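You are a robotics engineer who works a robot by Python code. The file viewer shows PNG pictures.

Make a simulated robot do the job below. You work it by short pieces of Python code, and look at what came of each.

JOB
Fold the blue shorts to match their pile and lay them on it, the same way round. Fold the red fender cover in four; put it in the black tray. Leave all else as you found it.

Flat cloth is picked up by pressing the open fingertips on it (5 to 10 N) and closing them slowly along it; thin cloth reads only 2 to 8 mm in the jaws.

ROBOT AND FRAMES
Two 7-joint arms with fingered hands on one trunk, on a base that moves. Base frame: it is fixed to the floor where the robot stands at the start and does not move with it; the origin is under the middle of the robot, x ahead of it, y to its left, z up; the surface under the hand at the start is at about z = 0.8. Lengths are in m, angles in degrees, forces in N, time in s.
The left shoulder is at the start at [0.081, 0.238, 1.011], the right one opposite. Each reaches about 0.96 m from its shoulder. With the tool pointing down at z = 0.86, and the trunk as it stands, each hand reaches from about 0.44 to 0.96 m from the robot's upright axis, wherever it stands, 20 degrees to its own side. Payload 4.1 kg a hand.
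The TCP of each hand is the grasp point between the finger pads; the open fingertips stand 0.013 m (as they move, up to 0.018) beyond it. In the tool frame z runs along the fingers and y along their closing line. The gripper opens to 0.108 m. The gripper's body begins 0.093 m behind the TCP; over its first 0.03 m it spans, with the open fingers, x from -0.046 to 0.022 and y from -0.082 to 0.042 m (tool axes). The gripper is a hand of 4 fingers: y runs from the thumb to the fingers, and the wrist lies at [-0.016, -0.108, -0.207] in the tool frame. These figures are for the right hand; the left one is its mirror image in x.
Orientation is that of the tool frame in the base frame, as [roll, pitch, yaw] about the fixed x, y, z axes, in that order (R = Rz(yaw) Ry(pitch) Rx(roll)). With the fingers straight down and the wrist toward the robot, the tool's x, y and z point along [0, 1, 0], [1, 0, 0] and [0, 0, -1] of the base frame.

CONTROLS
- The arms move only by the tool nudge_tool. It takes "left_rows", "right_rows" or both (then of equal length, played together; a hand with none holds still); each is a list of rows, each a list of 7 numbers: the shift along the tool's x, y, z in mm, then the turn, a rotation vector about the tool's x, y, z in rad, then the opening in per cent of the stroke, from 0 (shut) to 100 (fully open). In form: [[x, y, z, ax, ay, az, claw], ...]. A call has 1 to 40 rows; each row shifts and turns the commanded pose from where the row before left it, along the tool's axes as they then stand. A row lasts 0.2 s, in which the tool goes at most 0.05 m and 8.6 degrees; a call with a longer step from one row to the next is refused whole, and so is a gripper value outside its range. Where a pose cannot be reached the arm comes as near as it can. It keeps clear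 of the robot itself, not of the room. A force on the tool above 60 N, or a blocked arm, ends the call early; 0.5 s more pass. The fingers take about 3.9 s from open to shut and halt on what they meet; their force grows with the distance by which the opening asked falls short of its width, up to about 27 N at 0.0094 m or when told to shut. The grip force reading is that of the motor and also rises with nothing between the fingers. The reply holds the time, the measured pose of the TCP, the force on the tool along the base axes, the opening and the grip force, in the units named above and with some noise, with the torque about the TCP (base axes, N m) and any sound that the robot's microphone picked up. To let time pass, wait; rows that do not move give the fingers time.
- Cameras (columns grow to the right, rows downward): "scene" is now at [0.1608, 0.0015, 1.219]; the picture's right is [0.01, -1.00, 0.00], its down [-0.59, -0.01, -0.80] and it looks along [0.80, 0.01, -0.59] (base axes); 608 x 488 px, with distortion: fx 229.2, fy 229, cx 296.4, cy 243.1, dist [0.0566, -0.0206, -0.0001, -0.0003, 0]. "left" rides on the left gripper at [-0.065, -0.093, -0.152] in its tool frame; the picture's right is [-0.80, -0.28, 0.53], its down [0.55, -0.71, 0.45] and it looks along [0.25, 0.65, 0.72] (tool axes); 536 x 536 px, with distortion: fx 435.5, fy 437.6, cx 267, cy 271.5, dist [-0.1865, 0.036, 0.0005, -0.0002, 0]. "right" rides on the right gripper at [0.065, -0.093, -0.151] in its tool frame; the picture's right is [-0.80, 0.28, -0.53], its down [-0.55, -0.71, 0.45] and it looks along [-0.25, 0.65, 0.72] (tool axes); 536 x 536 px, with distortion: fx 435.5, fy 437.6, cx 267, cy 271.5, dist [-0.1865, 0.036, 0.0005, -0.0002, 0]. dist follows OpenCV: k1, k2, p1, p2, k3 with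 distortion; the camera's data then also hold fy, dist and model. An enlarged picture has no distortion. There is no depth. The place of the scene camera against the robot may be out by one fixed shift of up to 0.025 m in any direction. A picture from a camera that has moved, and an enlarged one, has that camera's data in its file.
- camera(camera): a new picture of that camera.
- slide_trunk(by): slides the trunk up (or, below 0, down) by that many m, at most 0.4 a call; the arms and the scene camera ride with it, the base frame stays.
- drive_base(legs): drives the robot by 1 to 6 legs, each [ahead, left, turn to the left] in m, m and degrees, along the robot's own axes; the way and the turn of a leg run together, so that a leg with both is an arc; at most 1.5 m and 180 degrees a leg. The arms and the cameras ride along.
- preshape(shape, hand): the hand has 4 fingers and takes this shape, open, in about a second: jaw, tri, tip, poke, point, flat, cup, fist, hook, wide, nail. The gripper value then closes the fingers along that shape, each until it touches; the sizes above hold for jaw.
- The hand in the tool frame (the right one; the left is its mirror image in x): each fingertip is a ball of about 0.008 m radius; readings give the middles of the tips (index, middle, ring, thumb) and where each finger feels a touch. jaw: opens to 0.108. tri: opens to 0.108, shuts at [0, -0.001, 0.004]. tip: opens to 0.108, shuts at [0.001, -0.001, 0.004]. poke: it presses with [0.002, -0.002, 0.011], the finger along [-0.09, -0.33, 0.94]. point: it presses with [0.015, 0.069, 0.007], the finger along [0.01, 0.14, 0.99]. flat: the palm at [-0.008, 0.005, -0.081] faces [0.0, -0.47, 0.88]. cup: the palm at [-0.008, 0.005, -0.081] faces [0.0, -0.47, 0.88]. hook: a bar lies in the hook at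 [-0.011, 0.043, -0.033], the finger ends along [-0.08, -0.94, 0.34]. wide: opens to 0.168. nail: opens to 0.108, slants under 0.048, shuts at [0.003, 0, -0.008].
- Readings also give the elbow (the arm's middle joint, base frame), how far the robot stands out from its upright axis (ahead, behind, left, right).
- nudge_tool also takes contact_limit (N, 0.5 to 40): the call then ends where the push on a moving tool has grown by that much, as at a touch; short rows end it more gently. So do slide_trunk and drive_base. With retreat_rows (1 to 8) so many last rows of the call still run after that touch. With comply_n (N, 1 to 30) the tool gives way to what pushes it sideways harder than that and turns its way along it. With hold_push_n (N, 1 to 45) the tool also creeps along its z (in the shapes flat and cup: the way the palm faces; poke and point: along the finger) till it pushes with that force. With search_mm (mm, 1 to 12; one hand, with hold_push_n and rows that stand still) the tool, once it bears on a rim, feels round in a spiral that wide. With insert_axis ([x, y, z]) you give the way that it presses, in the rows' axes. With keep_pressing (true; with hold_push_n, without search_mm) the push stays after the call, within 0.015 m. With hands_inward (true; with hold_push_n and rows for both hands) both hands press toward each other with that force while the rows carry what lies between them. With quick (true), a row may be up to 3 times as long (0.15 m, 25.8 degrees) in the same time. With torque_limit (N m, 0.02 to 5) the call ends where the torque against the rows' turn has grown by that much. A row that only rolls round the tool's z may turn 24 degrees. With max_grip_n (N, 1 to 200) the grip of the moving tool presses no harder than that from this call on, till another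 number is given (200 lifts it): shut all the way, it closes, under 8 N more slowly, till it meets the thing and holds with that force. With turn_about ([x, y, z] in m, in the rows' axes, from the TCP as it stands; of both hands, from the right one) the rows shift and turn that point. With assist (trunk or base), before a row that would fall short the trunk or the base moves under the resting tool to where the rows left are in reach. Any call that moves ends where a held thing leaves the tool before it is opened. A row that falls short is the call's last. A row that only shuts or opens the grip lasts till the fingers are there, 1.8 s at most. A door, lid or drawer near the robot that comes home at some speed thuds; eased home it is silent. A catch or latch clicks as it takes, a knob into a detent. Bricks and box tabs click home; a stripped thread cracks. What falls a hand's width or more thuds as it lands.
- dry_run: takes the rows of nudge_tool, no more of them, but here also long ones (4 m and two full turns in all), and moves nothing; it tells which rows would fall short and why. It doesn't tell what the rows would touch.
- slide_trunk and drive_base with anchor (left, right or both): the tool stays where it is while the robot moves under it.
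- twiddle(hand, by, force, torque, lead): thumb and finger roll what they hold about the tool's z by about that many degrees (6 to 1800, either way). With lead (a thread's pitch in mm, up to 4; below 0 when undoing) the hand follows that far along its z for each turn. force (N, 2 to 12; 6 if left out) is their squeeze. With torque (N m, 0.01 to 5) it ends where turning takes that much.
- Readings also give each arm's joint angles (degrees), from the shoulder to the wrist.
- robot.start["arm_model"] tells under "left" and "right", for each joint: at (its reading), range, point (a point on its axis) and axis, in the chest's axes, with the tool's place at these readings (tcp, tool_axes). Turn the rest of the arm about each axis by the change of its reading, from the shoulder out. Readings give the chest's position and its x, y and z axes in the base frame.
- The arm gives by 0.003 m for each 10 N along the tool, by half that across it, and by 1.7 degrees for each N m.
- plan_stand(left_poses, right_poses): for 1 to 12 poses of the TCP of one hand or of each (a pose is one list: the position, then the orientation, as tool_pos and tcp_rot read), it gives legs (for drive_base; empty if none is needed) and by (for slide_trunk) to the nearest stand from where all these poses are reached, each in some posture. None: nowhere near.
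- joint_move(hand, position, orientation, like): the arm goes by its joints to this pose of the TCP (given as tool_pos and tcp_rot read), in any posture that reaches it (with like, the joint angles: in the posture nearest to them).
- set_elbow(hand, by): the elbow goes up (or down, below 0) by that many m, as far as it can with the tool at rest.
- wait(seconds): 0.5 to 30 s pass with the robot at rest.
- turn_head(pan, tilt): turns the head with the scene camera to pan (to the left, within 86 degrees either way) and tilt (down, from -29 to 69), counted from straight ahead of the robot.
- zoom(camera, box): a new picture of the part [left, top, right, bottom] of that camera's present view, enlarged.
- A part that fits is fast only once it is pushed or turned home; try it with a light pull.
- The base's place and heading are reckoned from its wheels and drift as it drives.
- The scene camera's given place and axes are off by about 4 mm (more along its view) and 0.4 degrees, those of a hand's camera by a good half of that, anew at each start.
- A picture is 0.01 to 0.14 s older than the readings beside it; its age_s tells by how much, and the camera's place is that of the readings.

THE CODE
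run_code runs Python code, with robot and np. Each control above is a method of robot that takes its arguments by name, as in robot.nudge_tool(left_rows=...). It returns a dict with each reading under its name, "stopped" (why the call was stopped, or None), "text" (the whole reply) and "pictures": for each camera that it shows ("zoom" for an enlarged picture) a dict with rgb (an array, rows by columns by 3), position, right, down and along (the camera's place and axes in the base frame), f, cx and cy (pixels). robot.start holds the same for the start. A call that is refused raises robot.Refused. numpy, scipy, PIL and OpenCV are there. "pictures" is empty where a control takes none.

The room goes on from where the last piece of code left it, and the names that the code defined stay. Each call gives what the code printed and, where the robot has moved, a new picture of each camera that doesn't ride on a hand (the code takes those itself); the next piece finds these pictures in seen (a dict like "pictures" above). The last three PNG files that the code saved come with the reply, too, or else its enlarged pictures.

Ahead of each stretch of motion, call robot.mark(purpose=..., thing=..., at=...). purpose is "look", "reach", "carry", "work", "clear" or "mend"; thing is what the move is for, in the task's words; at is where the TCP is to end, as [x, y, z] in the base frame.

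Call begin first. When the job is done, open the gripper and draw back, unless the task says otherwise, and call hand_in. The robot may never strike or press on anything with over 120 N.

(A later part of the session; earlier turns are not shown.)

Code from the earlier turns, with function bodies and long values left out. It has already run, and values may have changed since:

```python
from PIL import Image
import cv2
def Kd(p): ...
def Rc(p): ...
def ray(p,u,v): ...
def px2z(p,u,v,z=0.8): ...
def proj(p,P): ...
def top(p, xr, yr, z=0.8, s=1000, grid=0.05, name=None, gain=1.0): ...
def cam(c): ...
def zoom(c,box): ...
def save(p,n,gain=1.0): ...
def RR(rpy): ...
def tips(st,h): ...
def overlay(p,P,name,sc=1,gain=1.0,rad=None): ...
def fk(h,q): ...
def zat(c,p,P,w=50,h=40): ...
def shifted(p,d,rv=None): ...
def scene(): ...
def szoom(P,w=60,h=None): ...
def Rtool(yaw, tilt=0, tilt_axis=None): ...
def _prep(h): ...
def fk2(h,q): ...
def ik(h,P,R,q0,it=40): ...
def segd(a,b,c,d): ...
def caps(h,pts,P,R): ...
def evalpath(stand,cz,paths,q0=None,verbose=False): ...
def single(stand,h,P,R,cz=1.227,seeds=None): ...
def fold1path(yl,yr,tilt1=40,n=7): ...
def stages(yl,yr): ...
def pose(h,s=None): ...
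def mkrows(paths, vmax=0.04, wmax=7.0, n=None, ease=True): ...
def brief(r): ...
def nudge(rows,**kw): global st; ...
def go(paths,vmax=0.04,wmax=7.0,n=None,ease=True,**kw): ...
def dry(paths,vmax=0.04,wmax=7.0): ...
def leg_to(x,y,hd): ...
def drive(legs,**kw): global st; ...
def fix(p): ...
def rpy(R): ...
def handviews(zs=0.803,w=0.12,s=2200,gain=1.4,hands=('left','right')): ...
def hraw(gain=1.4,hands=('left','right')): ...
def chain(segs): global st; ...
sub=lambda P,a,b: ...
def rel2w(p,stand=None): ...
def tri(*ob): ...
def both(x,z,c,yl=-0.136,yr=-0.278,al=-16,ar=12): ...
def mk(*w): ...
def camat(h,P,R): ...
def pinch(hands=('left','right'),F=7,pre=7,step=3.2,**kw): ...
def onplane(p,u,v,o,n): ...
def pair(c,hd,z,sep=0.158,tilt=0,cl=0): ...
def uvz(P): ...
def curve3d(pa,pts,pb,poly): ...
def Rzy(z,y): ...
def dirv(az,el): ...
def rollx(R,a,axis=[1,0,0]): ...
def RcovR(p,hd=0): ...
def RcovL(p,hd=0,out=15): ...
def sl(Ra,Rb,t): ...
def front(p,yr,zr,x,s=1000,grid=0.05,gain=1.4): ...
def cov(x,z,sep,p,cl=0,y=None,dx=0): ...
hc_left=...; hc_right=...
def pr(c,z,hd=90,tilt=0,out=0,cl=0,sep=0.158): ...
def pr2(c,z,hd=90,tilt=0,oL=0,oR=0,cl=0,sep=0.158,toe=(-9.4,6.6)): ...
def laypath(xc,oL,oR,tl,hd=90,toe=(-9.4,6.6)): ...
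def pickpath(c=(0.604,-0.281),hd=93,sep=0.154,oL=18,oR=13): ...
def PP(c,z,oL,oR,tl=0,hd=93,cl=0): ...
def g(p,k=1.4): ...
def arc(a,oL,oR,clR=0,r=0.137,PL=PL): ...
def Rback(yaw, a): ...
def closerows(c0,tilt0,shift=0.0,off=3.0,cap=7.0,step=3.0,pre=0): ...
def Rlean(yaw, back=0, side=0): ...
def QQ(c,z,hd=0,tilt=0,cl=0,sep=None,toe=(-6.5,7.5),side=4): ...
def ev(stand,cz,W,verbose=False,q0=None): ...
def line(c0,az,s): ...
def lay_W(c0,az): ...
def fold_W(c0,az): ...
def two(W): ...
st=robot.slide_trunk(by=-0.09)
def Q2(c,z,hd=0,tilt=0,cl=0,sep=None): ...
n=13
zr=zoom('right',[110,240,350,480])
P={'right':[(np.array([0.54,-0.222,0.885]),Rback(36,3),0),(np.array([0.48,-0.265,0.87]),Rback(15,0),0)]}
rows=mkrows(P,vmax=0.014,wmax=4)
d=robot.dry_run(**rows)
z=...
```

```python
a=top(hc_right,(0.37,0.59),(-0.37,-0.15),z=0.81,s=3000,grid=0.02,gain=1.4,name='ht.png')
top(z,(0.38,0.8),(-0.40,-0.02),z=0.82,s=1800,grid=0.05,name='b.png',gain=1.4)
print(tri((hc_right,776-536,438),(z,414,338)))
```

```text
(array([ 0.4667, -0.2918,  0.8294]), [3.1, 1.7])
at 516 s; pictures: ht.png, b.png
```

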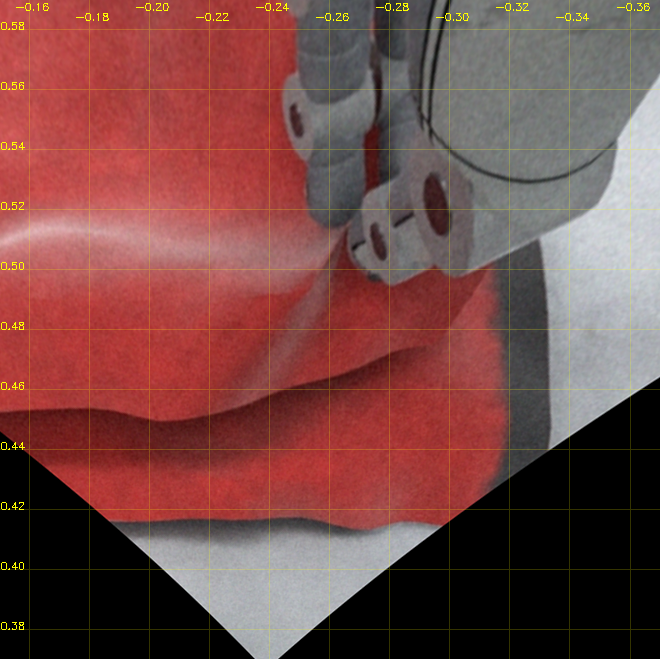

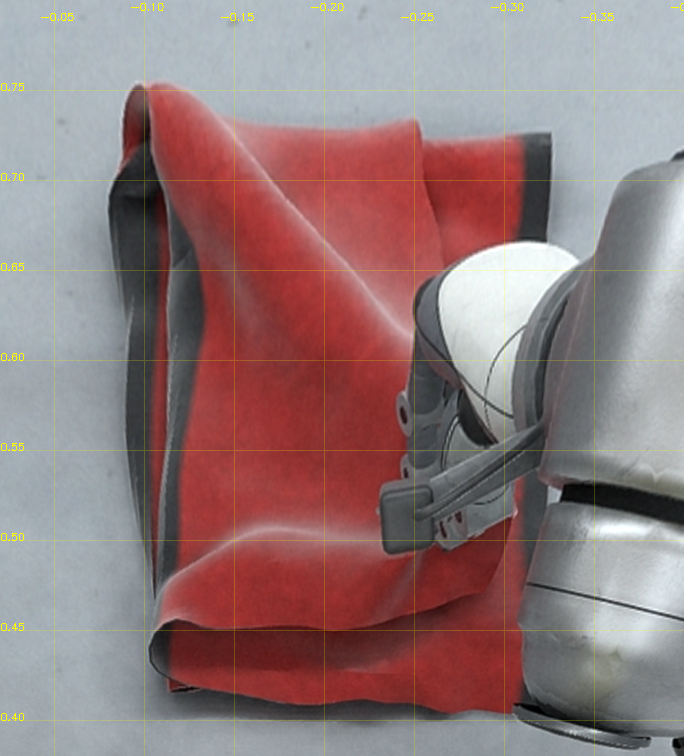

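```python
Ry=Rback(18,10); f=Rtool(18)[:,1]
p1=np.array([0.466,-0.280,0.826])
segs=[({'right':[(np.array([0.453,-0.290,0.862]),Rback(17,10),0)]},dict(n=4)),
      ({'right':[(np.array([0.458,-0.286,0.845]),Ry,0),(p1,Ry,0)]},dict(n=5)),
      ({'right':[(p1-0.016*f+[0,0,0.001],Rback(18,6),40)]},dict(n=9,ease=False)),
      ({'right':[(p1-0.016*f+[0,0,0.05],Rback(18,3),42),(np.array([0.50,-0.38,0.93]),Rtool(20),45),(np.array([0.54,-0.46,0.95]),Rtool(22),45)]},dict())]
rows=chain(segs); d=robot.dry_run(**rows); print(len(rows['right_rows']),d['text'][:300])
if 'every row is in reach' in d['text']:
    nudge(rows); hraw(); z=szoom([0.56,-0.2,0.82],85,68); save(z,'a.png',1.5)
    top(z,(0.36,0.8),(-0.40,-0.02),z=0.815,s=1800,grid=0.05,name='b.png',gain=1.4)
```

```text
27 every row is in reach
right fingertips at the last pose, as now bent (base frame): [[0.547, -0.448, 0.945], [0.554, -0.466, 0.945], [0.556, -0.484, 0.948], [0.536, -0.46, 0.948]]
t 521.8 stopped None base [-0.047, -0.2022, 0.1] chest z 1.1602
  left [0.5609, 0.06, 0.9597] [-180.0, 0.2, 69.9] F [-0.8, -0.1, -0.4] w 0.047 g 0.0 q [78.1, 81.1, -86.9, 128.0, 55.8, -47.8, 60.0] elb [0.237, 0.362, 1.237]
  right [0.541, -0.4602, 0.9495] [179.8, -0.3, 112.1] F [-0.6, -0.2, 1.8] w 0.048 g 0.0 q [37.7, 66.0, -33.5, 130.1, 55.8, -74.5, 41.7] elb [0.221, -0.759, 1.061]
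  extra: ["right joints allow a turn about the tool's z of: [120.0, -220.0]"]
at 522 s; pictures: scene, h.png, a.png, b.png
```

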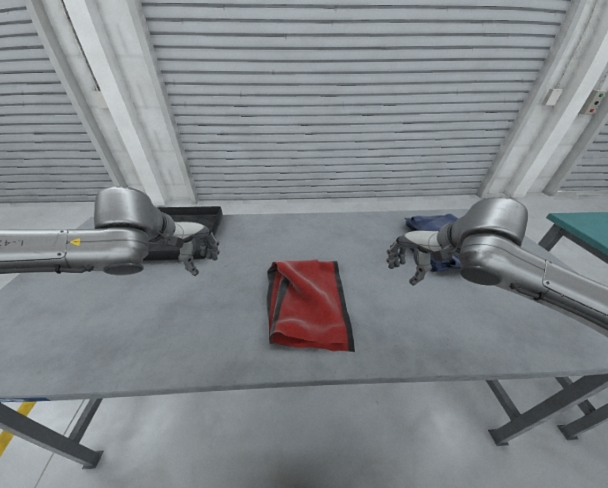

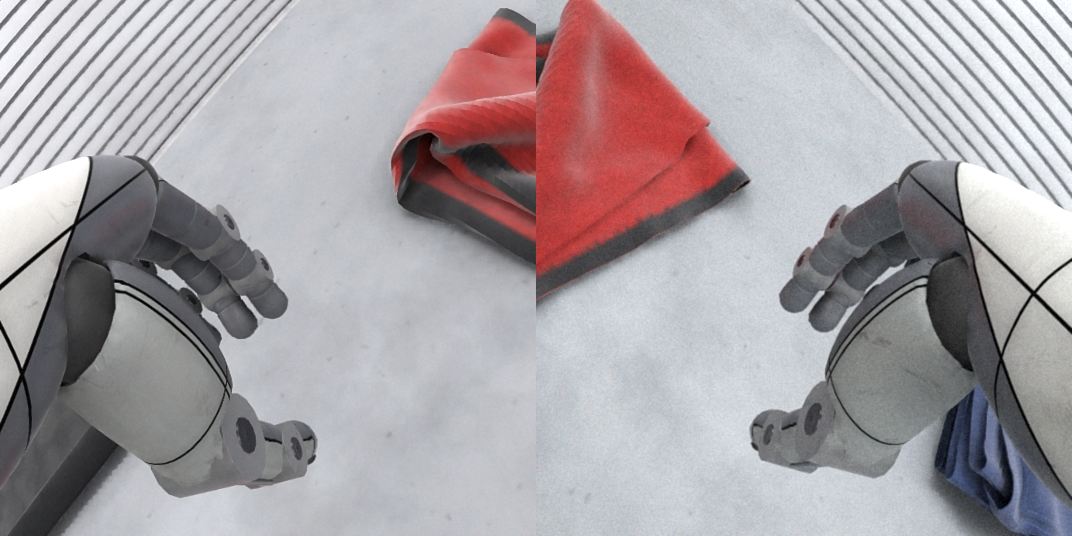

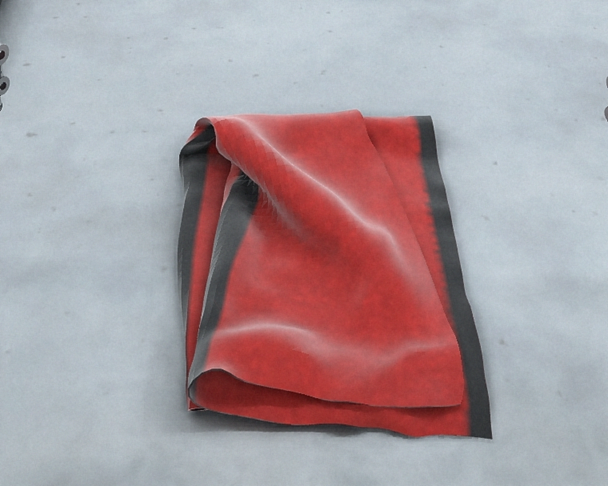

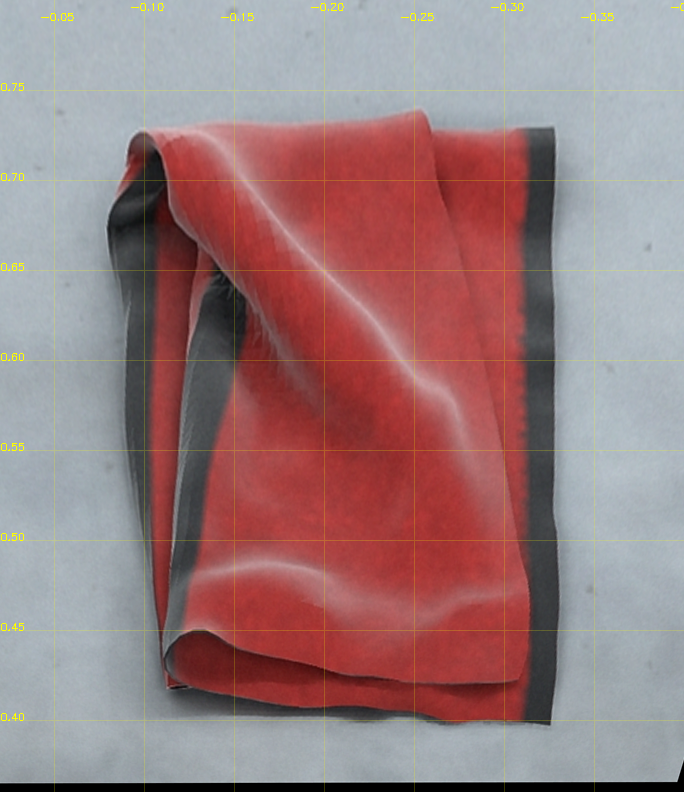

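```python
def Q3(c,z,hd,tilt=0,cl=0,sep=0.232,toe=(-2,4)): return pr2(c,z,hd,tilt,0,0,cl=cl,sep=sep,toe=toe)
cG=(0.574,-0.131)
W=[Q3(cG,0.9,-84,-3),Q3(cG,0.815,-84,-6),Q3((0.574,-0.17),0.95,-84,-3),Q3((0.574,-0.2),1.07,-80,0)]
print([w.round(3) for w in (W[1][0][0],W[1][1][0])])
res=[]
for hd in (-25,-35,-45):
  for x in (-0.14,-0.08,-0.02,0.04):
    for y in (-0.02,0.06,0.14,0.22):
      a=ev((x,y,hd),1.16,W)
      if a['err']<0.003: res.append((hd,x,y,a))
res.sort(key=lambda r:r[3]['lim'])
for r in res[:14]: print(r)
WT=[Q3((0.70,0.36),1.05,2,5),Q3((0.85,0.36),0.98,2,0),Q3((0.99,0.36),0.835,2,0)]
for cz in (1.1,1.16): print(cz,ev((0.155,0.34,0),cz,WT))
```

```text
[array([ 0.689, -0.119,  0.815]), array([ 0.459, -0.143,  0.815])]
(-45, -0.08, 0.06, {'err': 0.0, 'lim': 0.836, 'aa': 0.052, 'body': 0.223})
(-45, -0.02, 0.22, {'err': 0.0, 'lim': 0.845, 'aa': 0.052, 'body': 0.287})
(-35, -0.08, 0.14, {'err': 0.0, 'lim': 0.849, 'aa': 0.052, 'body': 0.292})
(-35, -0.02, 0.22, {'err': 0.0, 'lim': 0.849, 'aa': 0.052, 'body': 0.303})
(-45, -0.14, 0.22, {'err': 0.0, 'lim': 0.85, 'aa': 0.052, 'body': 0.244})
(-45, -0.14, 0.14, {'err': 0.0, 'lim': 0.854, 'aa': 0.052, 'body': 0.221})
(-45, 0.04, 0.22, {'err': 0.0, 'lim': 0.854, 'aa': 0.052, 'body': 0.261})
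(-45, -0.08, 0.14, {'err': 0.0, 'lim': 0.855, 'aa': 0.052, 'body': 0.256})
(-45, -0.02, 0.14, {'err': 0.0, 'lim': 0.862, 'aa': 0.052, 'body': 0.252})
(-35, -0.14, -0.02, {'err': 0.0, 'lim': 0.865, 'aa': 0.052, 'body': 0.207})
(-35, -0.08, 0.22, {'err': 0.0, 'lim': 0.866, 'aa': 0.052, 'body': 0.322})
(-25, -0.14, 0.06, {'err': 0.0, 'lim': 0.867, 'aa': 0.035, 'body': 0.295})
(-35, -0.14, 0.06, {'err': 0.0, 'lim': 0.874, 'aa': 0.052, 'body': 0.247})
(-45, -0.08, 0.22, {'err': 0.0, 'lim': 0.876, 'aa': 0.052, 'body': 0.283})
1.1 {'err': 0.0, 'lim': 0.969, 'aa': 0.052, 'body': 0.247}
1.16 {'err': 0.01, 'lim': 0.984, 'aa': 0.052, 'body': 0.24}
at 522 s; pictures: none, as the robot has not moved
```

```python
robot.mark(purpose='reach',thing='red fender cover',at=[0.459,-0.143,0.815])
drive([leg_to(-0.08,0.12,-35)])
z=szoom([0.56,-0.2,0.82],85,68); Image.fromarray(g(z,1.5)).resize((1216,976),Image.BICUBIC).save('a.png')
top(z,(0.36,0.8),(-0.40,-0.02),z=0.81,s=1800,grid=0.05,name='b.png',gain=1.4)
hraw()
```

```text
t 524.3 stopped None base [-0.0805, 0.1144, -34.7] chest z 1.1602
  left [0.5665, -0.0183, 0.9599] [180.0, 0.2, 34.9] F [0.6, 0.4, 0.5] w 0.047 g 0.0 q [78.1, 81.1, -86.9, 128.0, 55.8, -47.8, 60.0] elb [0.475, 0.414, 1.237]
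  right [0.2517, -0.4331, 0.9497] [179.7, -0.2, 77.0] F [-0.7, -0.5, 0.5] w 0.048 g 0.0 q [37.7, 66.0, -33.5, 130.1, 55.7, -74.5, 41.7] elb [-0.182, -0.494, 1.061]
at 524 s; pictures: scene, a.png, b.png, h.png
```

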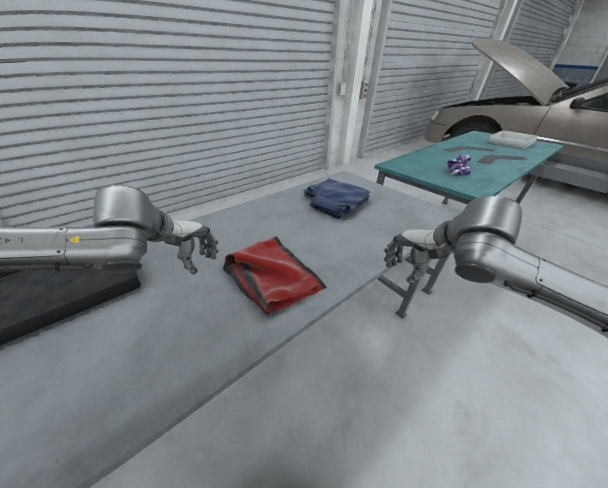

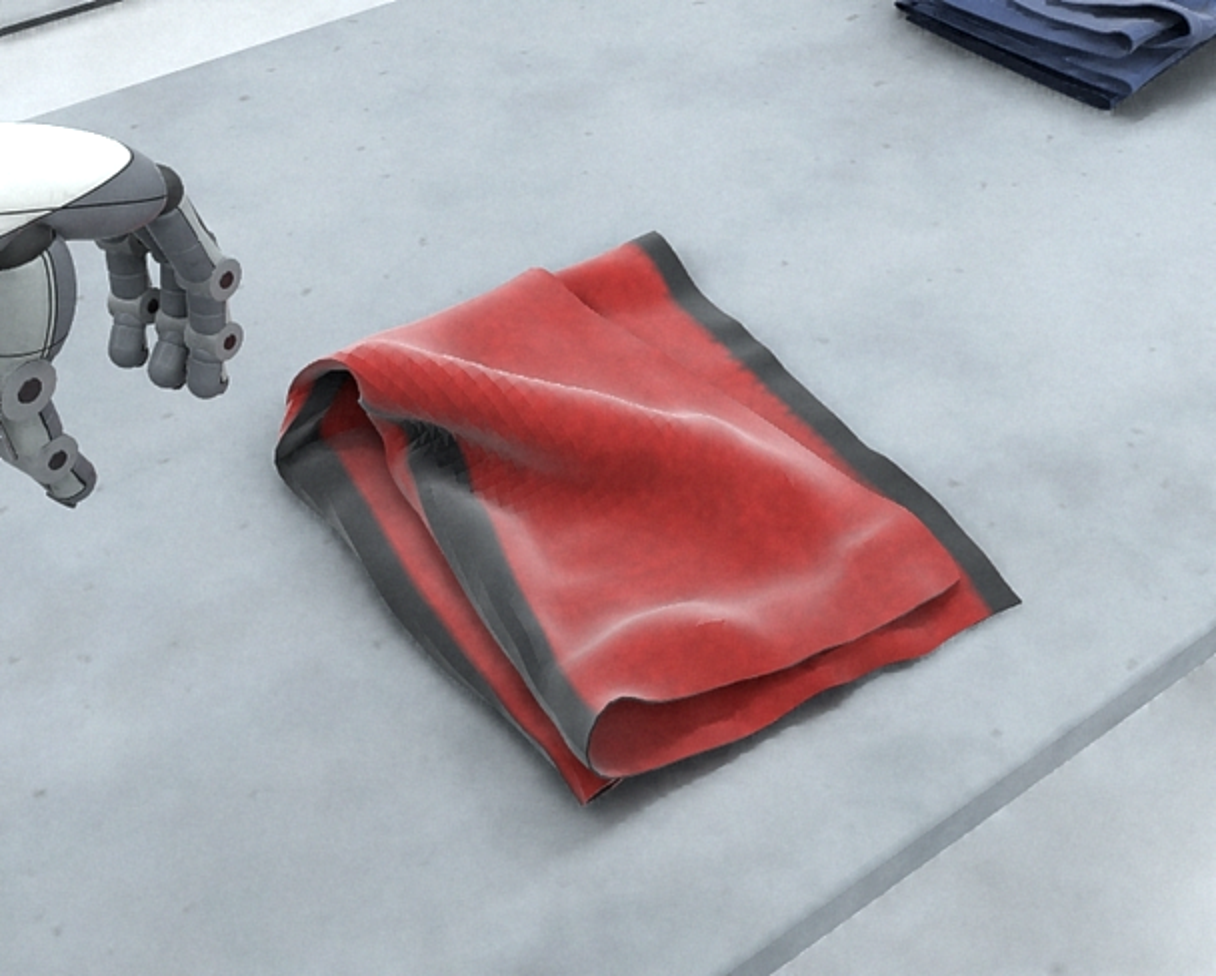

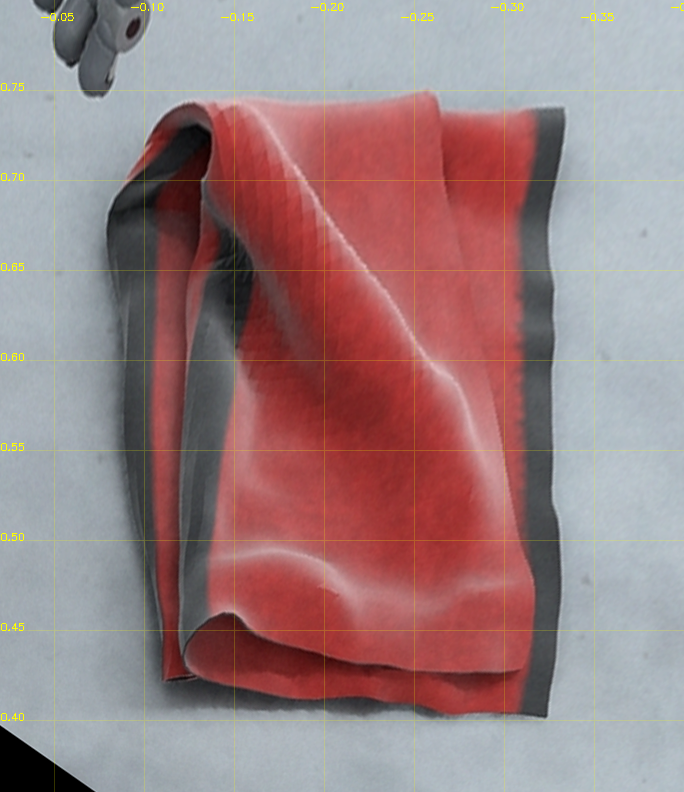

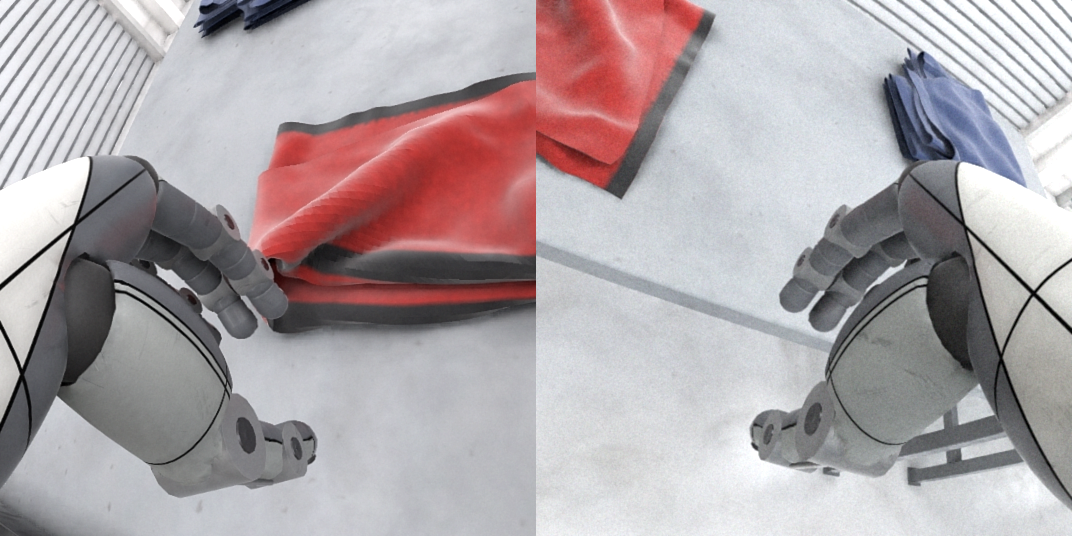

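```python
P={'left':[(np.array([0.65,-0.06,0.945]),Rtool(-75),50),(np.array([0.695,-0.105,0.915]),Rtool(-88),50)],
   'right':[(np.array([0.39,-0.22,0.93]),Rback(-58,2),62),(np.array([0.462,-0.142,0.885]),Rback(-81,3.5),68)]}
rows=mkrows(P,vmax=0.035); d=robot.dry_run(**rows); print(d['text'][:300])
if 'every row is in reach' in d['text']:
    nudge(rows); handviews(0.808,w=0.11,s=2500)
    zs2=szoom([0.69,-0.11,0.84],45,36); save(zs2,'a.png',1.6)
```

```text
every row is in reach
left fingertips at the last pose, as now bent (base frame): [[0.687, -0.137, 0.911], [0.705, -0.137, 0.911], [0.724, -0.137, 0.915], [0.697, -0.074, 0.912]]
right fingertips at the last pose, as now bent (base frame): [[0.475, -0.172, 0.883], [0.458, -0.175, 0.883], [0.439, -0.
t 528.2 stopped None base [-0.0805, 0.1145, -34.7] chest z 1.1593
  left [0.6956, -0.1065, 0.9148] [179.8, 0.0, 2.1] F [0.2, -0.1, -0.1] w 0.0534 g 0.1 q [78.5, 59.1, -80.0, 80.3, 108.8, -45.1, -23.2] elb [0.513, 0.28, 1.191]
  right [0.4613, -0.1422, 0.8841] [176.5, -0.1, 9.1] F [-2.1, -0.1, 0.1] w 0.0723 g 0.1 q [86.4, 10.5, -86.2, 94.6, 61.0, -111.6, 145.4] elb [0.208, -0.288, 1.135]
  extra: ["left joints allow a turn about the tool's z of: [50.0, -170.0]", "right joints allow a turn about the tool's z of: [30.0, -120.0]"]
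at 528 s; pictures: scene, h.png, ht.png, a.png
```

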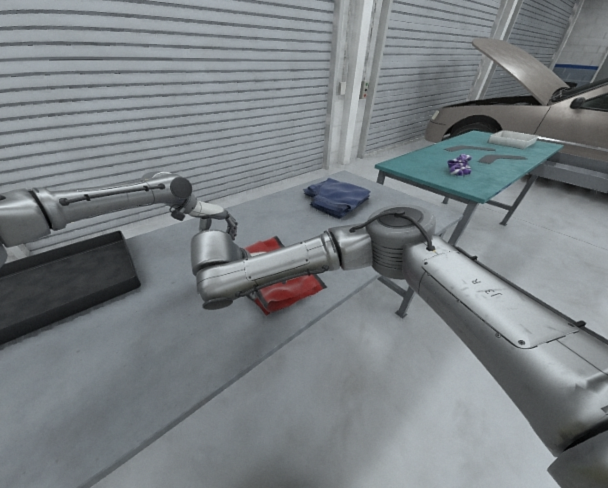

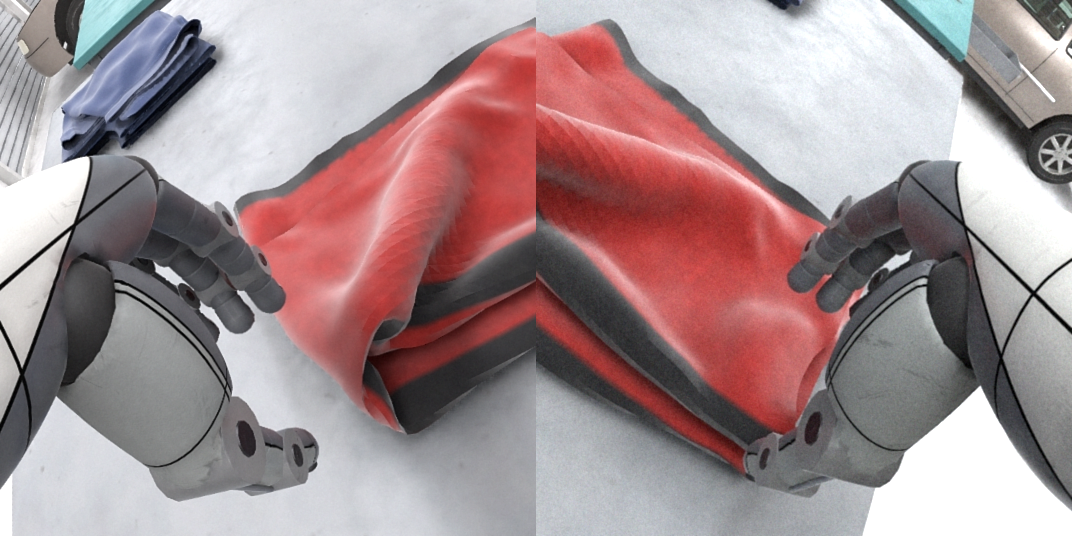

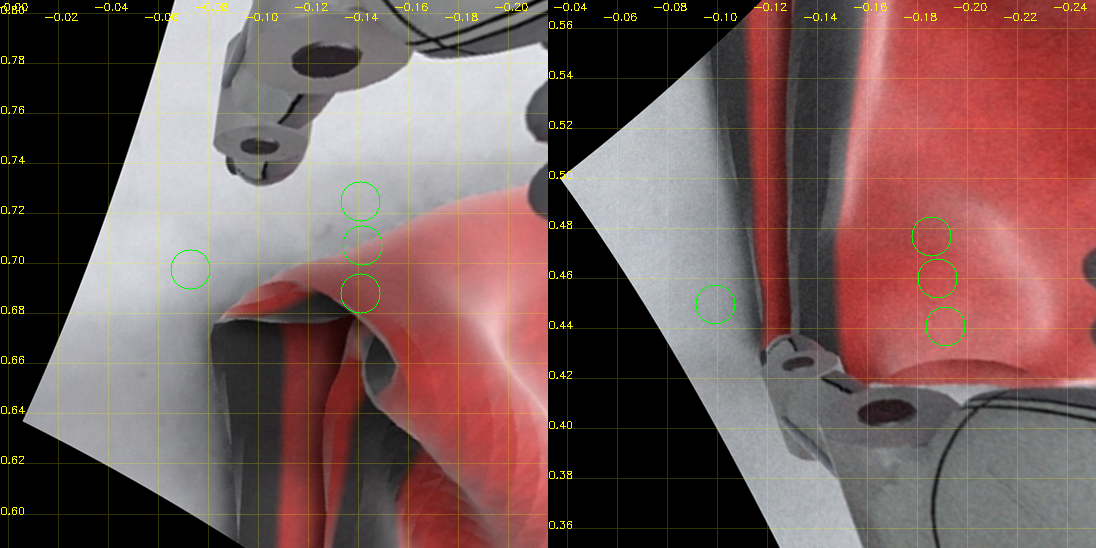

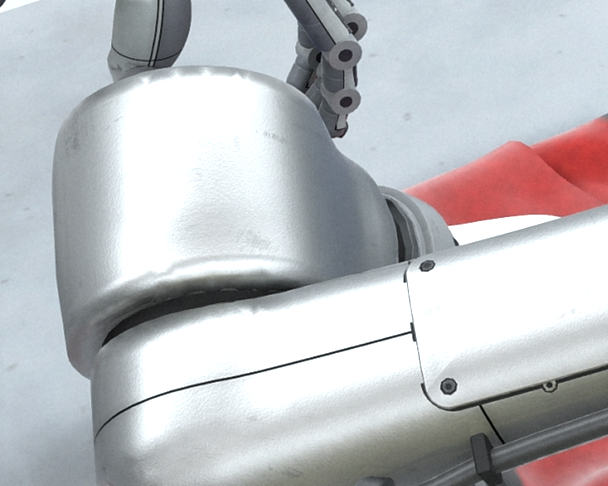

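```python
print(tri((z,277/2,462/2),(hc_left,407,433)))
poly=[(407,433),(385,425),(366,405),(363,375),(367,350),(378,325),(395,318),(408,322)]
curve3d(z,[(280/2,435/2),(288/2,398/2),(300/2,374/2),(330/2,360/2),(353/2,374/2),(358/2,398/2)],hc_left,poly)
zl=zoom('left',[290,260,490,460]); save(zl,'a.png',1.6)
```

```text
(array([ 0.6747, -0.0808,  0.8138]), [0.6, 1.0])
(140.0, 217.5) [[0.68, -0.086, 0.824]]
(144.0, 199.0) [[0.682, -0.095, 0.842]]
(150.0, 187.0) [[0.676, -0.102, 0.859]]
(165.0, 180.0) [[0.662, -0.114, 0.872], [0.643, -0.109, 0.888]]
(176.5, 187.0) [[0.662, -0.122, 0.859], [0.645, -0.118, 0.873]]
(179.0, 199.0) [[0.676, -0.126, 0.831]]
at 528 s; pictures: a.png
```

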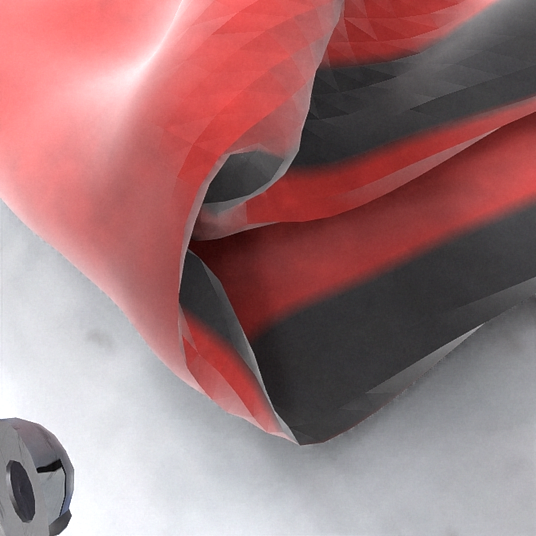

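```python
RL=Rback(-95,-30); zt_=RL[:,2]; pL=np.array([0.660,-0.133,0.858]); print(zt_.round(2))
P={'left':[(pL-0.06*zt_,RL,38),(pL-0.012*zt_,RL,38)],
   'right':[(np.array([0.464,-0.146,0.865]),Rback(-81,3.5),68),(np.array([0.464,-0.146,0.858]),Rback(-81,3.5),68)]}
rows=mkrows(P,vmax=0.018,wmax=5); d=robot.dry_run(**rows); print(d['text'][:300])
if 'every row is in reach' in d['text']:
    robot.mark(purpose='reach',thing='red fender cover',at=pL.tolist())
    nudge(rows); hraw(); print(tips(st,'left').round(3))
    zl=zoom('left',[190,250,420,480]); save(zl,'a.png',1.6)
```

```text
[ 0.04  0.5  -0.87]
every row is in reach
left fingertips at the last pose, as now bent (base frame): [[0.648, -0.165, 0.848], [0.666, -0.167, 0.847], [0.684, -0.171, 0.851], [0.665, -0.107, 0.883]]
right fingertips at the last pose, as now bent (base frame): [[0.48, -0.188, 0.857], [0.462, -0.19, 0.857], [0.443, -0.19
t 531.0 stopped None base [-0.0805, 0.1144, -34.7] chest z 1.1602
  left [0.6594, -0.1386, 0.869] [-149.8, -0.1, -5.3] F [0.0, 0.9, 0.2] w 0.0413 g 0.1 q [86.4, 37.7, -91.6, 62.0, 104.1, -68.3, -21.7] elb [0.493, 0.132, 1.187]
  right [0.4635, -0.1457, 0.8587] [176.5, 0.1, 9.1] F [-0.2, -0.2, 1.2] w 0.0723 g 0.1 q [91.1, 10.0, -94.8, 93.3, 66.2, -102.9, 148.8] elb [0.215, -0.279, 1.162]
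  extra: ["left joints allow a turn about the tool's z of: [20.0, -110.0]", "right joints allow a turn about the tool's z of: [30.0, -210.0]"]
[[ 0.648 -0.159  0.851]
 [ 0.667 -0.161  0.851]
 [ 0.685 -0.166  0.854]
 [ 0.664 -0.112  0.881]]
at 531 s; pictures: scene, h.png, a.png
```

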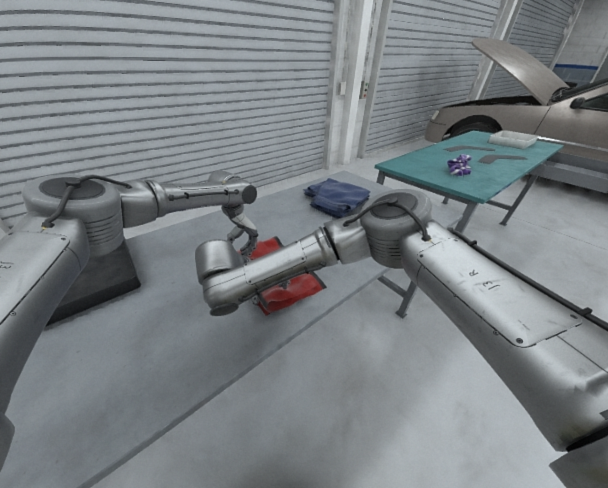

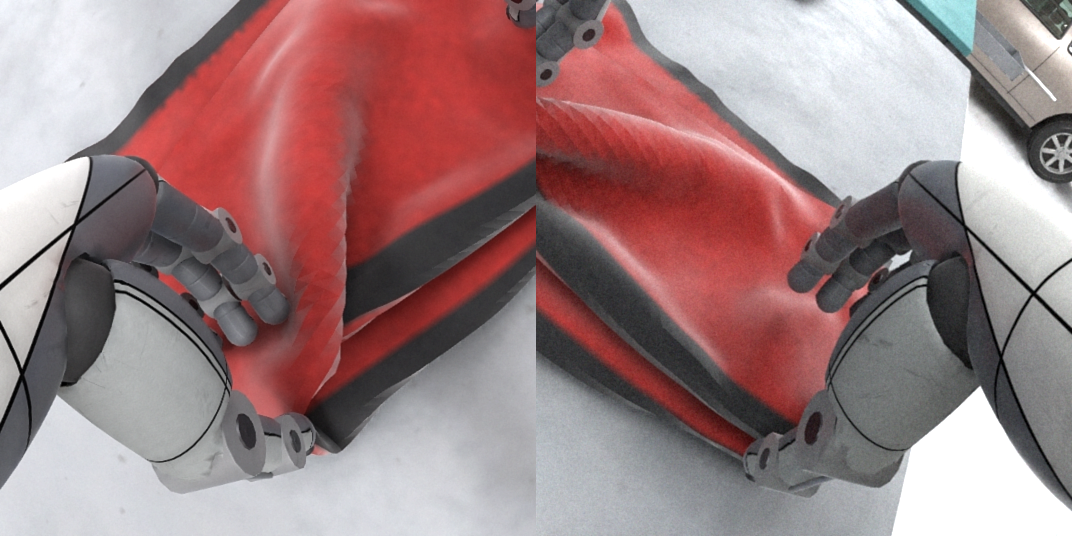

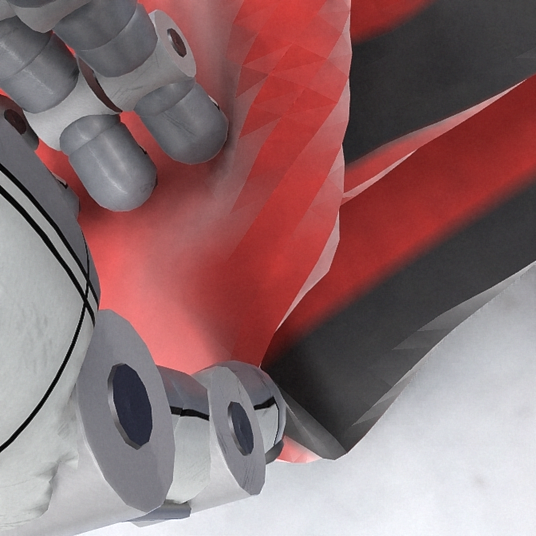

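```python
RL=Rback(-95,30); zt_=RL[:,2]; print(zt_.round(2))
P={'left':[(np.array([0.66,-0.125,0.90]),Rback(-95,0),38),(pL-0.035*zt_,RL,38)]}
rows=mkrows(P,vmax=0.018,wmax=7); d=robot.dry_run(**rows); print(d['text'][:300])
if 'every row is in reach' in d['text']:
    robot.mark(purpose='mend',thing='red fender cover',at=pL.tolist())
    hprev=hc_left
    nudge(rows); hraw(); print(tips(st,'left').round(3))
    zl=zoom('left',[220,250,450,480]); save(zl,'a.png',1.6)
```

```text
[-0.04 -0.5  -0.87]
every row is in reach
left fingertips at the last pose, as now bent (base frame): [[0.65, -0.141, 0.898], [0.669, -0.142, 0.898], [0.687, -0.143, 0.902], [0.665, -0.092, 0.871]]
t 533.7 stopped None base [-0.0805, 0.1145, -34.7] chest z 1.1596
  left [0.6614, -0.1145, 0.888] [150.0, -0.2, -4.7] F [0.0, -0.1, 0.9] w 0.0413 g 0.1 q [54.2, 61.2, -54.5, 84.1, 131.0, -33.9, -59.1] elb [0.494, 0.35, 1.091]
  right [0.4643, -0.1459, 0.8586] [176.5, 0.1, 9.1] F [-0.4, -0.4, 1.0] w 0.0723 g 0.0 q [91.1, 10.1, -94.8, 93.1, 66.2, -102.8, 148.7] elb [0.214, -0.279, 1.162]
  extra: ["left joints allow a turn about the tool's z of: [140.0, -20.0]"]
[[ 0.65  -0.14   0.898]
 [ 0.669 -0.141  0.898]
 [ 0.688 -0.142  0.903]
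 [ 0.665 -0.091  0.87 ]]
at 534 s; pictures: scene, h.png, a.png
```

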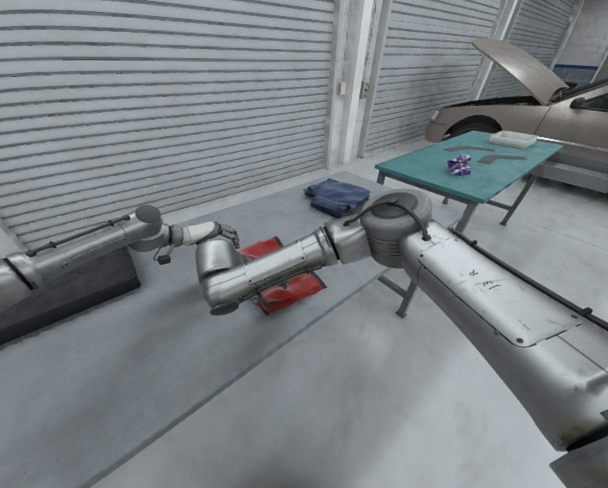

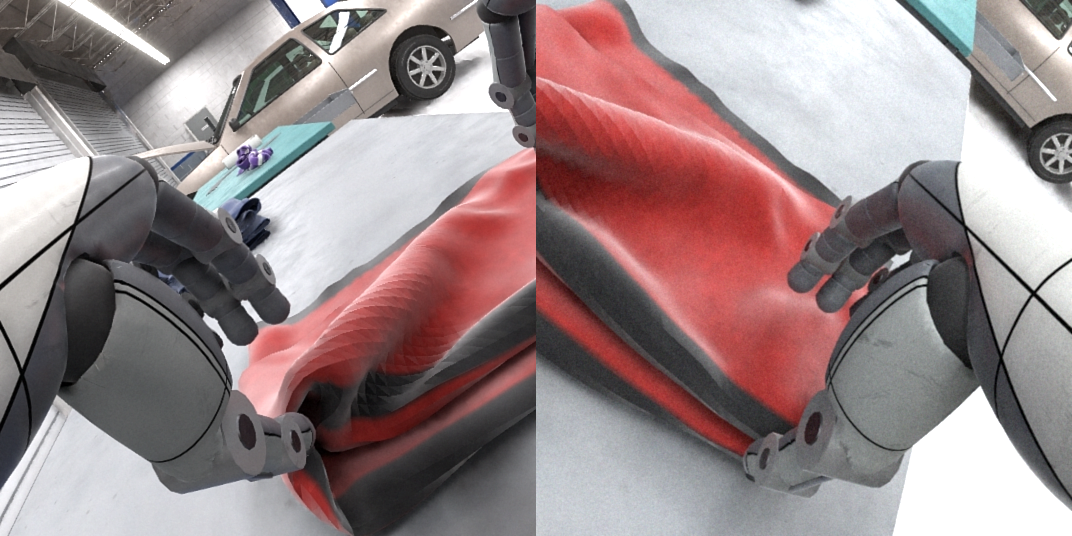

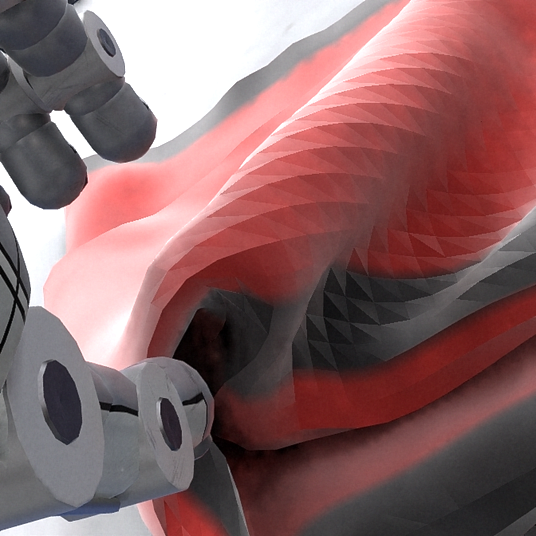

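```python
im=g(zl,1.5).copy()
for q in [(0.6747,-0.0808,0.8138),(0.68,-0.086,0.824),(0.682,-0.095,0.842),(0.676,-0.102,0.859),(0.662,-0.114,0.872),(0.645,-0.118,0.873),(0.662,-0.122,0.859)]:
    u,v=proj(zl,np.array(q))[0]; cv2.circle(im,(int(u),int(v)),5,(0,255,255),-1)
T=tips(st,'left')
for s_ in (0,0.012,0.024,0.035):
    for k,c in((3,(0,255,0)),(0,(255,255,0))):
        u,v=proj(zl,T[k]+s_*zt_)[0]; cv2.circle(im,(int(u),int(v)),4,c,-1)
Image.fromarray(im).resize((1072,1072),Image.BICUBIC).save('a.png')
polyN=[(150,480),(125,370),(150,280),(185,230),(215,198)]
curve3d(z,[(288/2,398/2),(300/2,374/2),(315/2,363/2),(330/2,360/2),(353/2,374/2)],zl,[(165,520),(140,380),(160,300),(195,270),(250,250)])
```

```text
(144.0, 199.0) [[0.686, -0.096, 0.841]]
(150.0, 187.0) [[0.678, -0.102, 0.857], [0.645, -0.095, 0.885]]
(157.5, 181.5) [[0.676, -0.11, 0.862], [0.656, -0.105, 0.879]]
(165.0, 180.0) [[0.672, -0.116, 0.864], [0.66, -0.113, 0.874]]
(176.5, 187.0) [[0.693, -0.131, 0.832], [0.65, -0.119, 0.869]]
at 534 s; pictures: a.png
```

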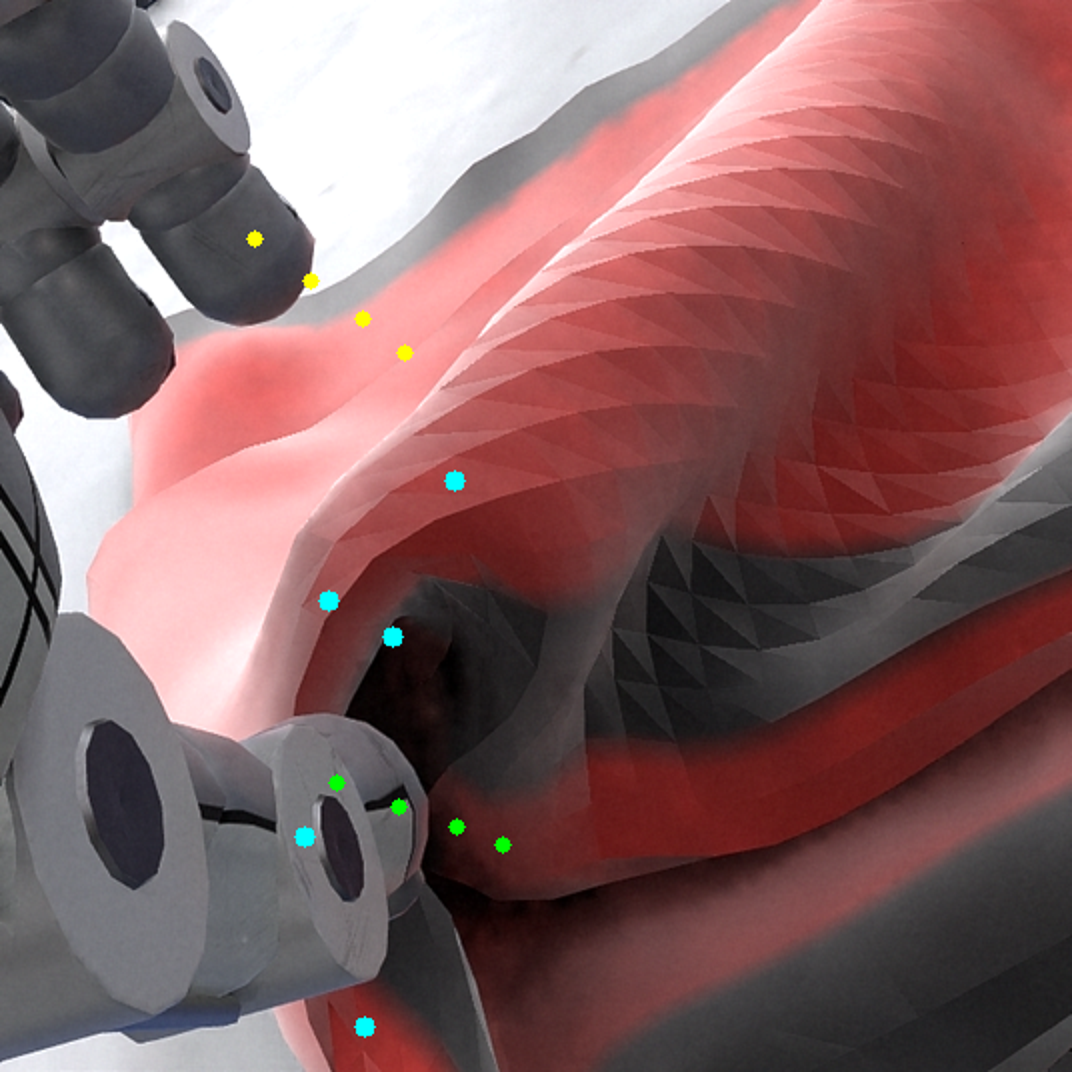

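```python
robot.mark(purpose='reach',thing='red fender cover',at=pL.tolist())
go({'left':[(np.array([0.661,-0.134,0.859]),RL,38)],'right':[(np.array([0.464,-0.147,0.832]),Rback(-81,3.5),68)]},vmax=0.012)
go({'left':[(np.array([0.661,-0.134,0.859]),RL,0)]},n=11,ease=False,max_grip_n=18)
robot.mark(purpose='work',thing='red fender cover',at=[0.464,-0.15,0.816])
nudge({'right_rows':closerows(68,3.5,0.003,off=4.3,cap=8,pre=8)},hold_push_n=8,max_grip_n=20)
print(st['left_fingertips'],st['right_fingertips']); hraw()
zl=zoom('left',[190,240,420,470]); zr=zoom('right',[116,240,346,470])
Image.fromarray(np.hstack([g(zl,1.5),g(zr,1.6)])).save('a.png')
```

```text
rows 5
t 535.2 stopped None base [-0.0805, 0.1145, -34.7] chest z 1.1596
  left [0.6611, -0.1342, 0.8584] [150.1, 0.2, -4.9] F [-0.2, 0.2, 1.9] w 0.0413 g 0.0 q [53.3, 56.5, -53.9, 79.6, 129.5, -34.4, -61.0] elb [0.493, 0.327, 1.069]
  right [0.464, -0.1464, 0.8319] [176.4, 0.1, 9.1] F [-1.0, 0.4, 1.0] w 0.0723 g 0.1 q [88.9, 8.8, -96.6, 91.3, 64.1, -101.5, 149.0] elb [0.215, -0.275, 1.143]
  extra: ["left joints allow a turn about the tool's z of: [80.0, -20.0]", "right joints allow a turn about the tool's z of: [40.0, -230.0]"]
rows 11
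t 538.1 stopped None base [-0.0805, 0.1145, -34.7] chest z 1.1596
  left [0.661, -0.1345, 0.8588] [150.0, 0.2, -4.9] F [0.0, 0.1, 1.7] w 0.0093 g 18.1 q [53.3, 56.5, -53.9, 79.7, 129.5, -34.3, -60.9] elb [0.493, 0.327, 1.069]
  right [0.4639, -0.1466, 0.8316] [176.5, 0.1, 9.1] F [-0.9, 0.1, 0.9] w 0.0723 g 0.1 q [88.8, 8.8, -96.6, 91.4, 64.1, -101.4, 149.0] elb [0.214, -0.276, 1.1429]
  extra: ["left joints allow a turn about the tool's z of: [110.0, -20.0]"]
t 548.1 stopped None base [-0.0804, 0.1145, -34.7] chest z 1.1596
  left [0.6607, -0.1337, 0.8598] [150.0, 0.2, -4.9] F [-0.5, -0.1, 1.1] w 0.0064 g 17.7 q [53.3, 56.6, -53.9, 79.8, 129.5, -34.4, -60.8] elb [0.493, 0.328, 1.069]
  right [0.465, -0.1499, 0.8146] [171.7, -0.1, 8.8] F [1.5, -0.1, 9.3] w 0.0112 g 19.7 q [87.7, 6.0, -99.6, 88.7, 61.4, -103.1, 150.4] elb [0.219, -0.261, 1.129]
  extra: ['left_mean force: [-0.49, 0.03, 0.95]', 'right_mean force: [1.01, -0.13, 8.13]', "right joints allow a turn about the tool's z of: [30.0, -230.0]"]
[[-0.0095, 0.0122, 0.0045], [0.0102, 0.0114, 0.0035], [0.0278, 0.0061, 0.0], [-0.002, -0.0028, 0.0]] [[0.0085, 0.0119, 0.0034], [-0.0101, 0.0141, 0.0026], [-0.0285, 0.0108, 0.0002], [0.0025, -0.0069, 0.0004]]
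at 548 s; pictures: scene, h.png, a.png
```

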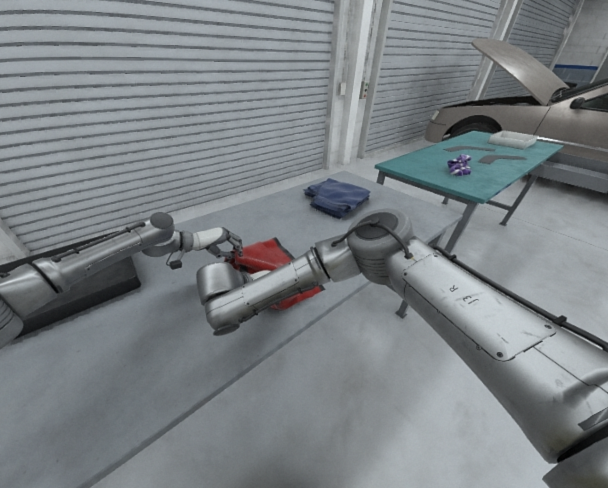

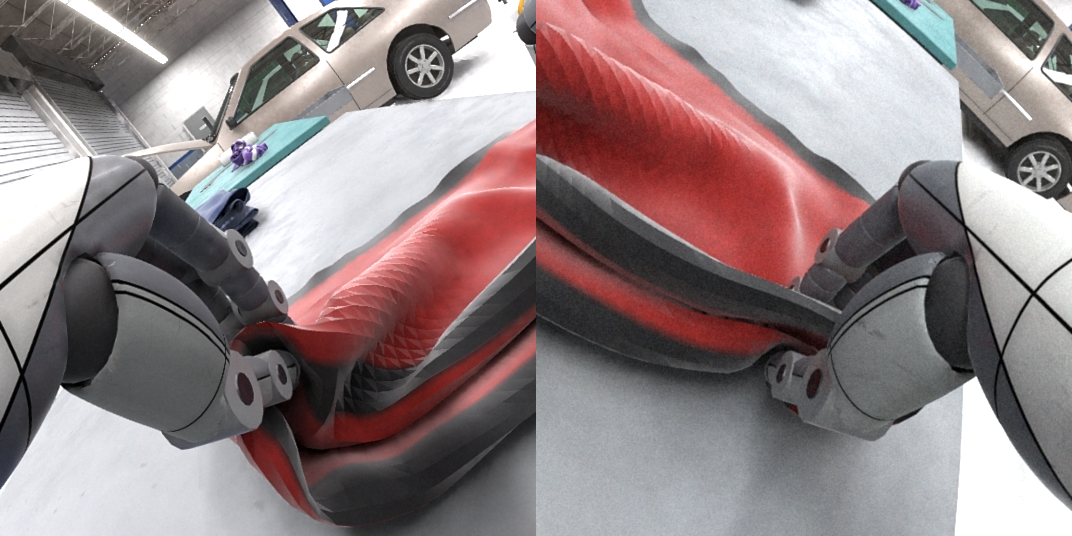

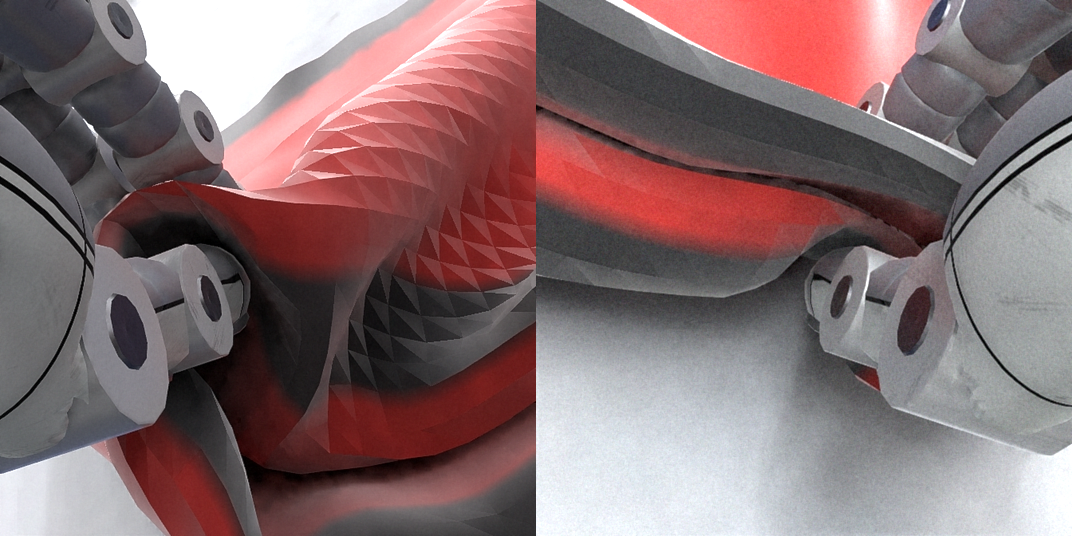

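```python
P={'left':[(np.array([0.695,-0.132,0.91]),Rback(-92,20),0),(np.array([0.715,-0.14,1.0]),Rback(-89,10),0),(np.array([0.72,-0.14,1.085]),Rback(-88,5),0)],
   'right':[(np.array([0.465,-0.153,0.895]),Rback(-82,7),0),(np.array([0.466,-0.16,0.995]),Rback(-83,6),0),(np.array([0.466,-0.16,1.085]),Rback(-83,5),0)]}
rows=mkrows(P,vmax=0.018,wmax=4); d=robot.dry_run(**rows); print(d['text'][:300])
if 'every row is in reach' in d['text']:
    robot.mark(purpose='carry',thing='red fender cover',at=[0.98,0.23,0.835])
    nudge(rows); hraw()
    z=szoom([0.59,-0.15,0.97],110,88); Image.fromarray(g(z,1.5)).resize((1216,976),Image.BICUBIC).save('a.png')
```

```text
every row is in reach
left fingertips at the last pose, as now bent (base frame): [[0.711, -0.153, 1.082], [0.73, -0.151, 1.082], [0.748, -0.145, 1.085], [0.717, -0.137, 1.083]]
right fingertips at the last pose, as now bent (base frame): [[0.475, -0.173, 1.078], [0.458, -0.177, 1.08], [0.44, -0.176
t 552.7 stopped None base [-0.0805, 0.1145, -34.7] chest z 1.1602
  left [0.7198, -0.1405, 1.084] [174.7, 0.2, 1.6] F [-1.0, -0.7, 0.4] w 0.0061 g 18.0 q [89.4, 56.8, -71.8, 67.5, 116.1, -59.4, -27.2] elb [0.507, 0.247, 1.252]
  right [0.4672, -0.1614, 1.0809] [175.1, 0.5, 7.0] F [0.8, 0.8, -0.4] w 0.0061 g 19.9 q [119.8, 18.9, -94.9, 94.3, 92.8, -99.9, 140.9] elb [0.179, -0.252, 1.365]
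  extra: ["left joints allow a turn about the tool's z of: [30.0, -60.0]", "right joints allow a turn about the tool's z of: [50.0, -230.0]"]
at 554 s; pictures: scene, h.png, a.png
```

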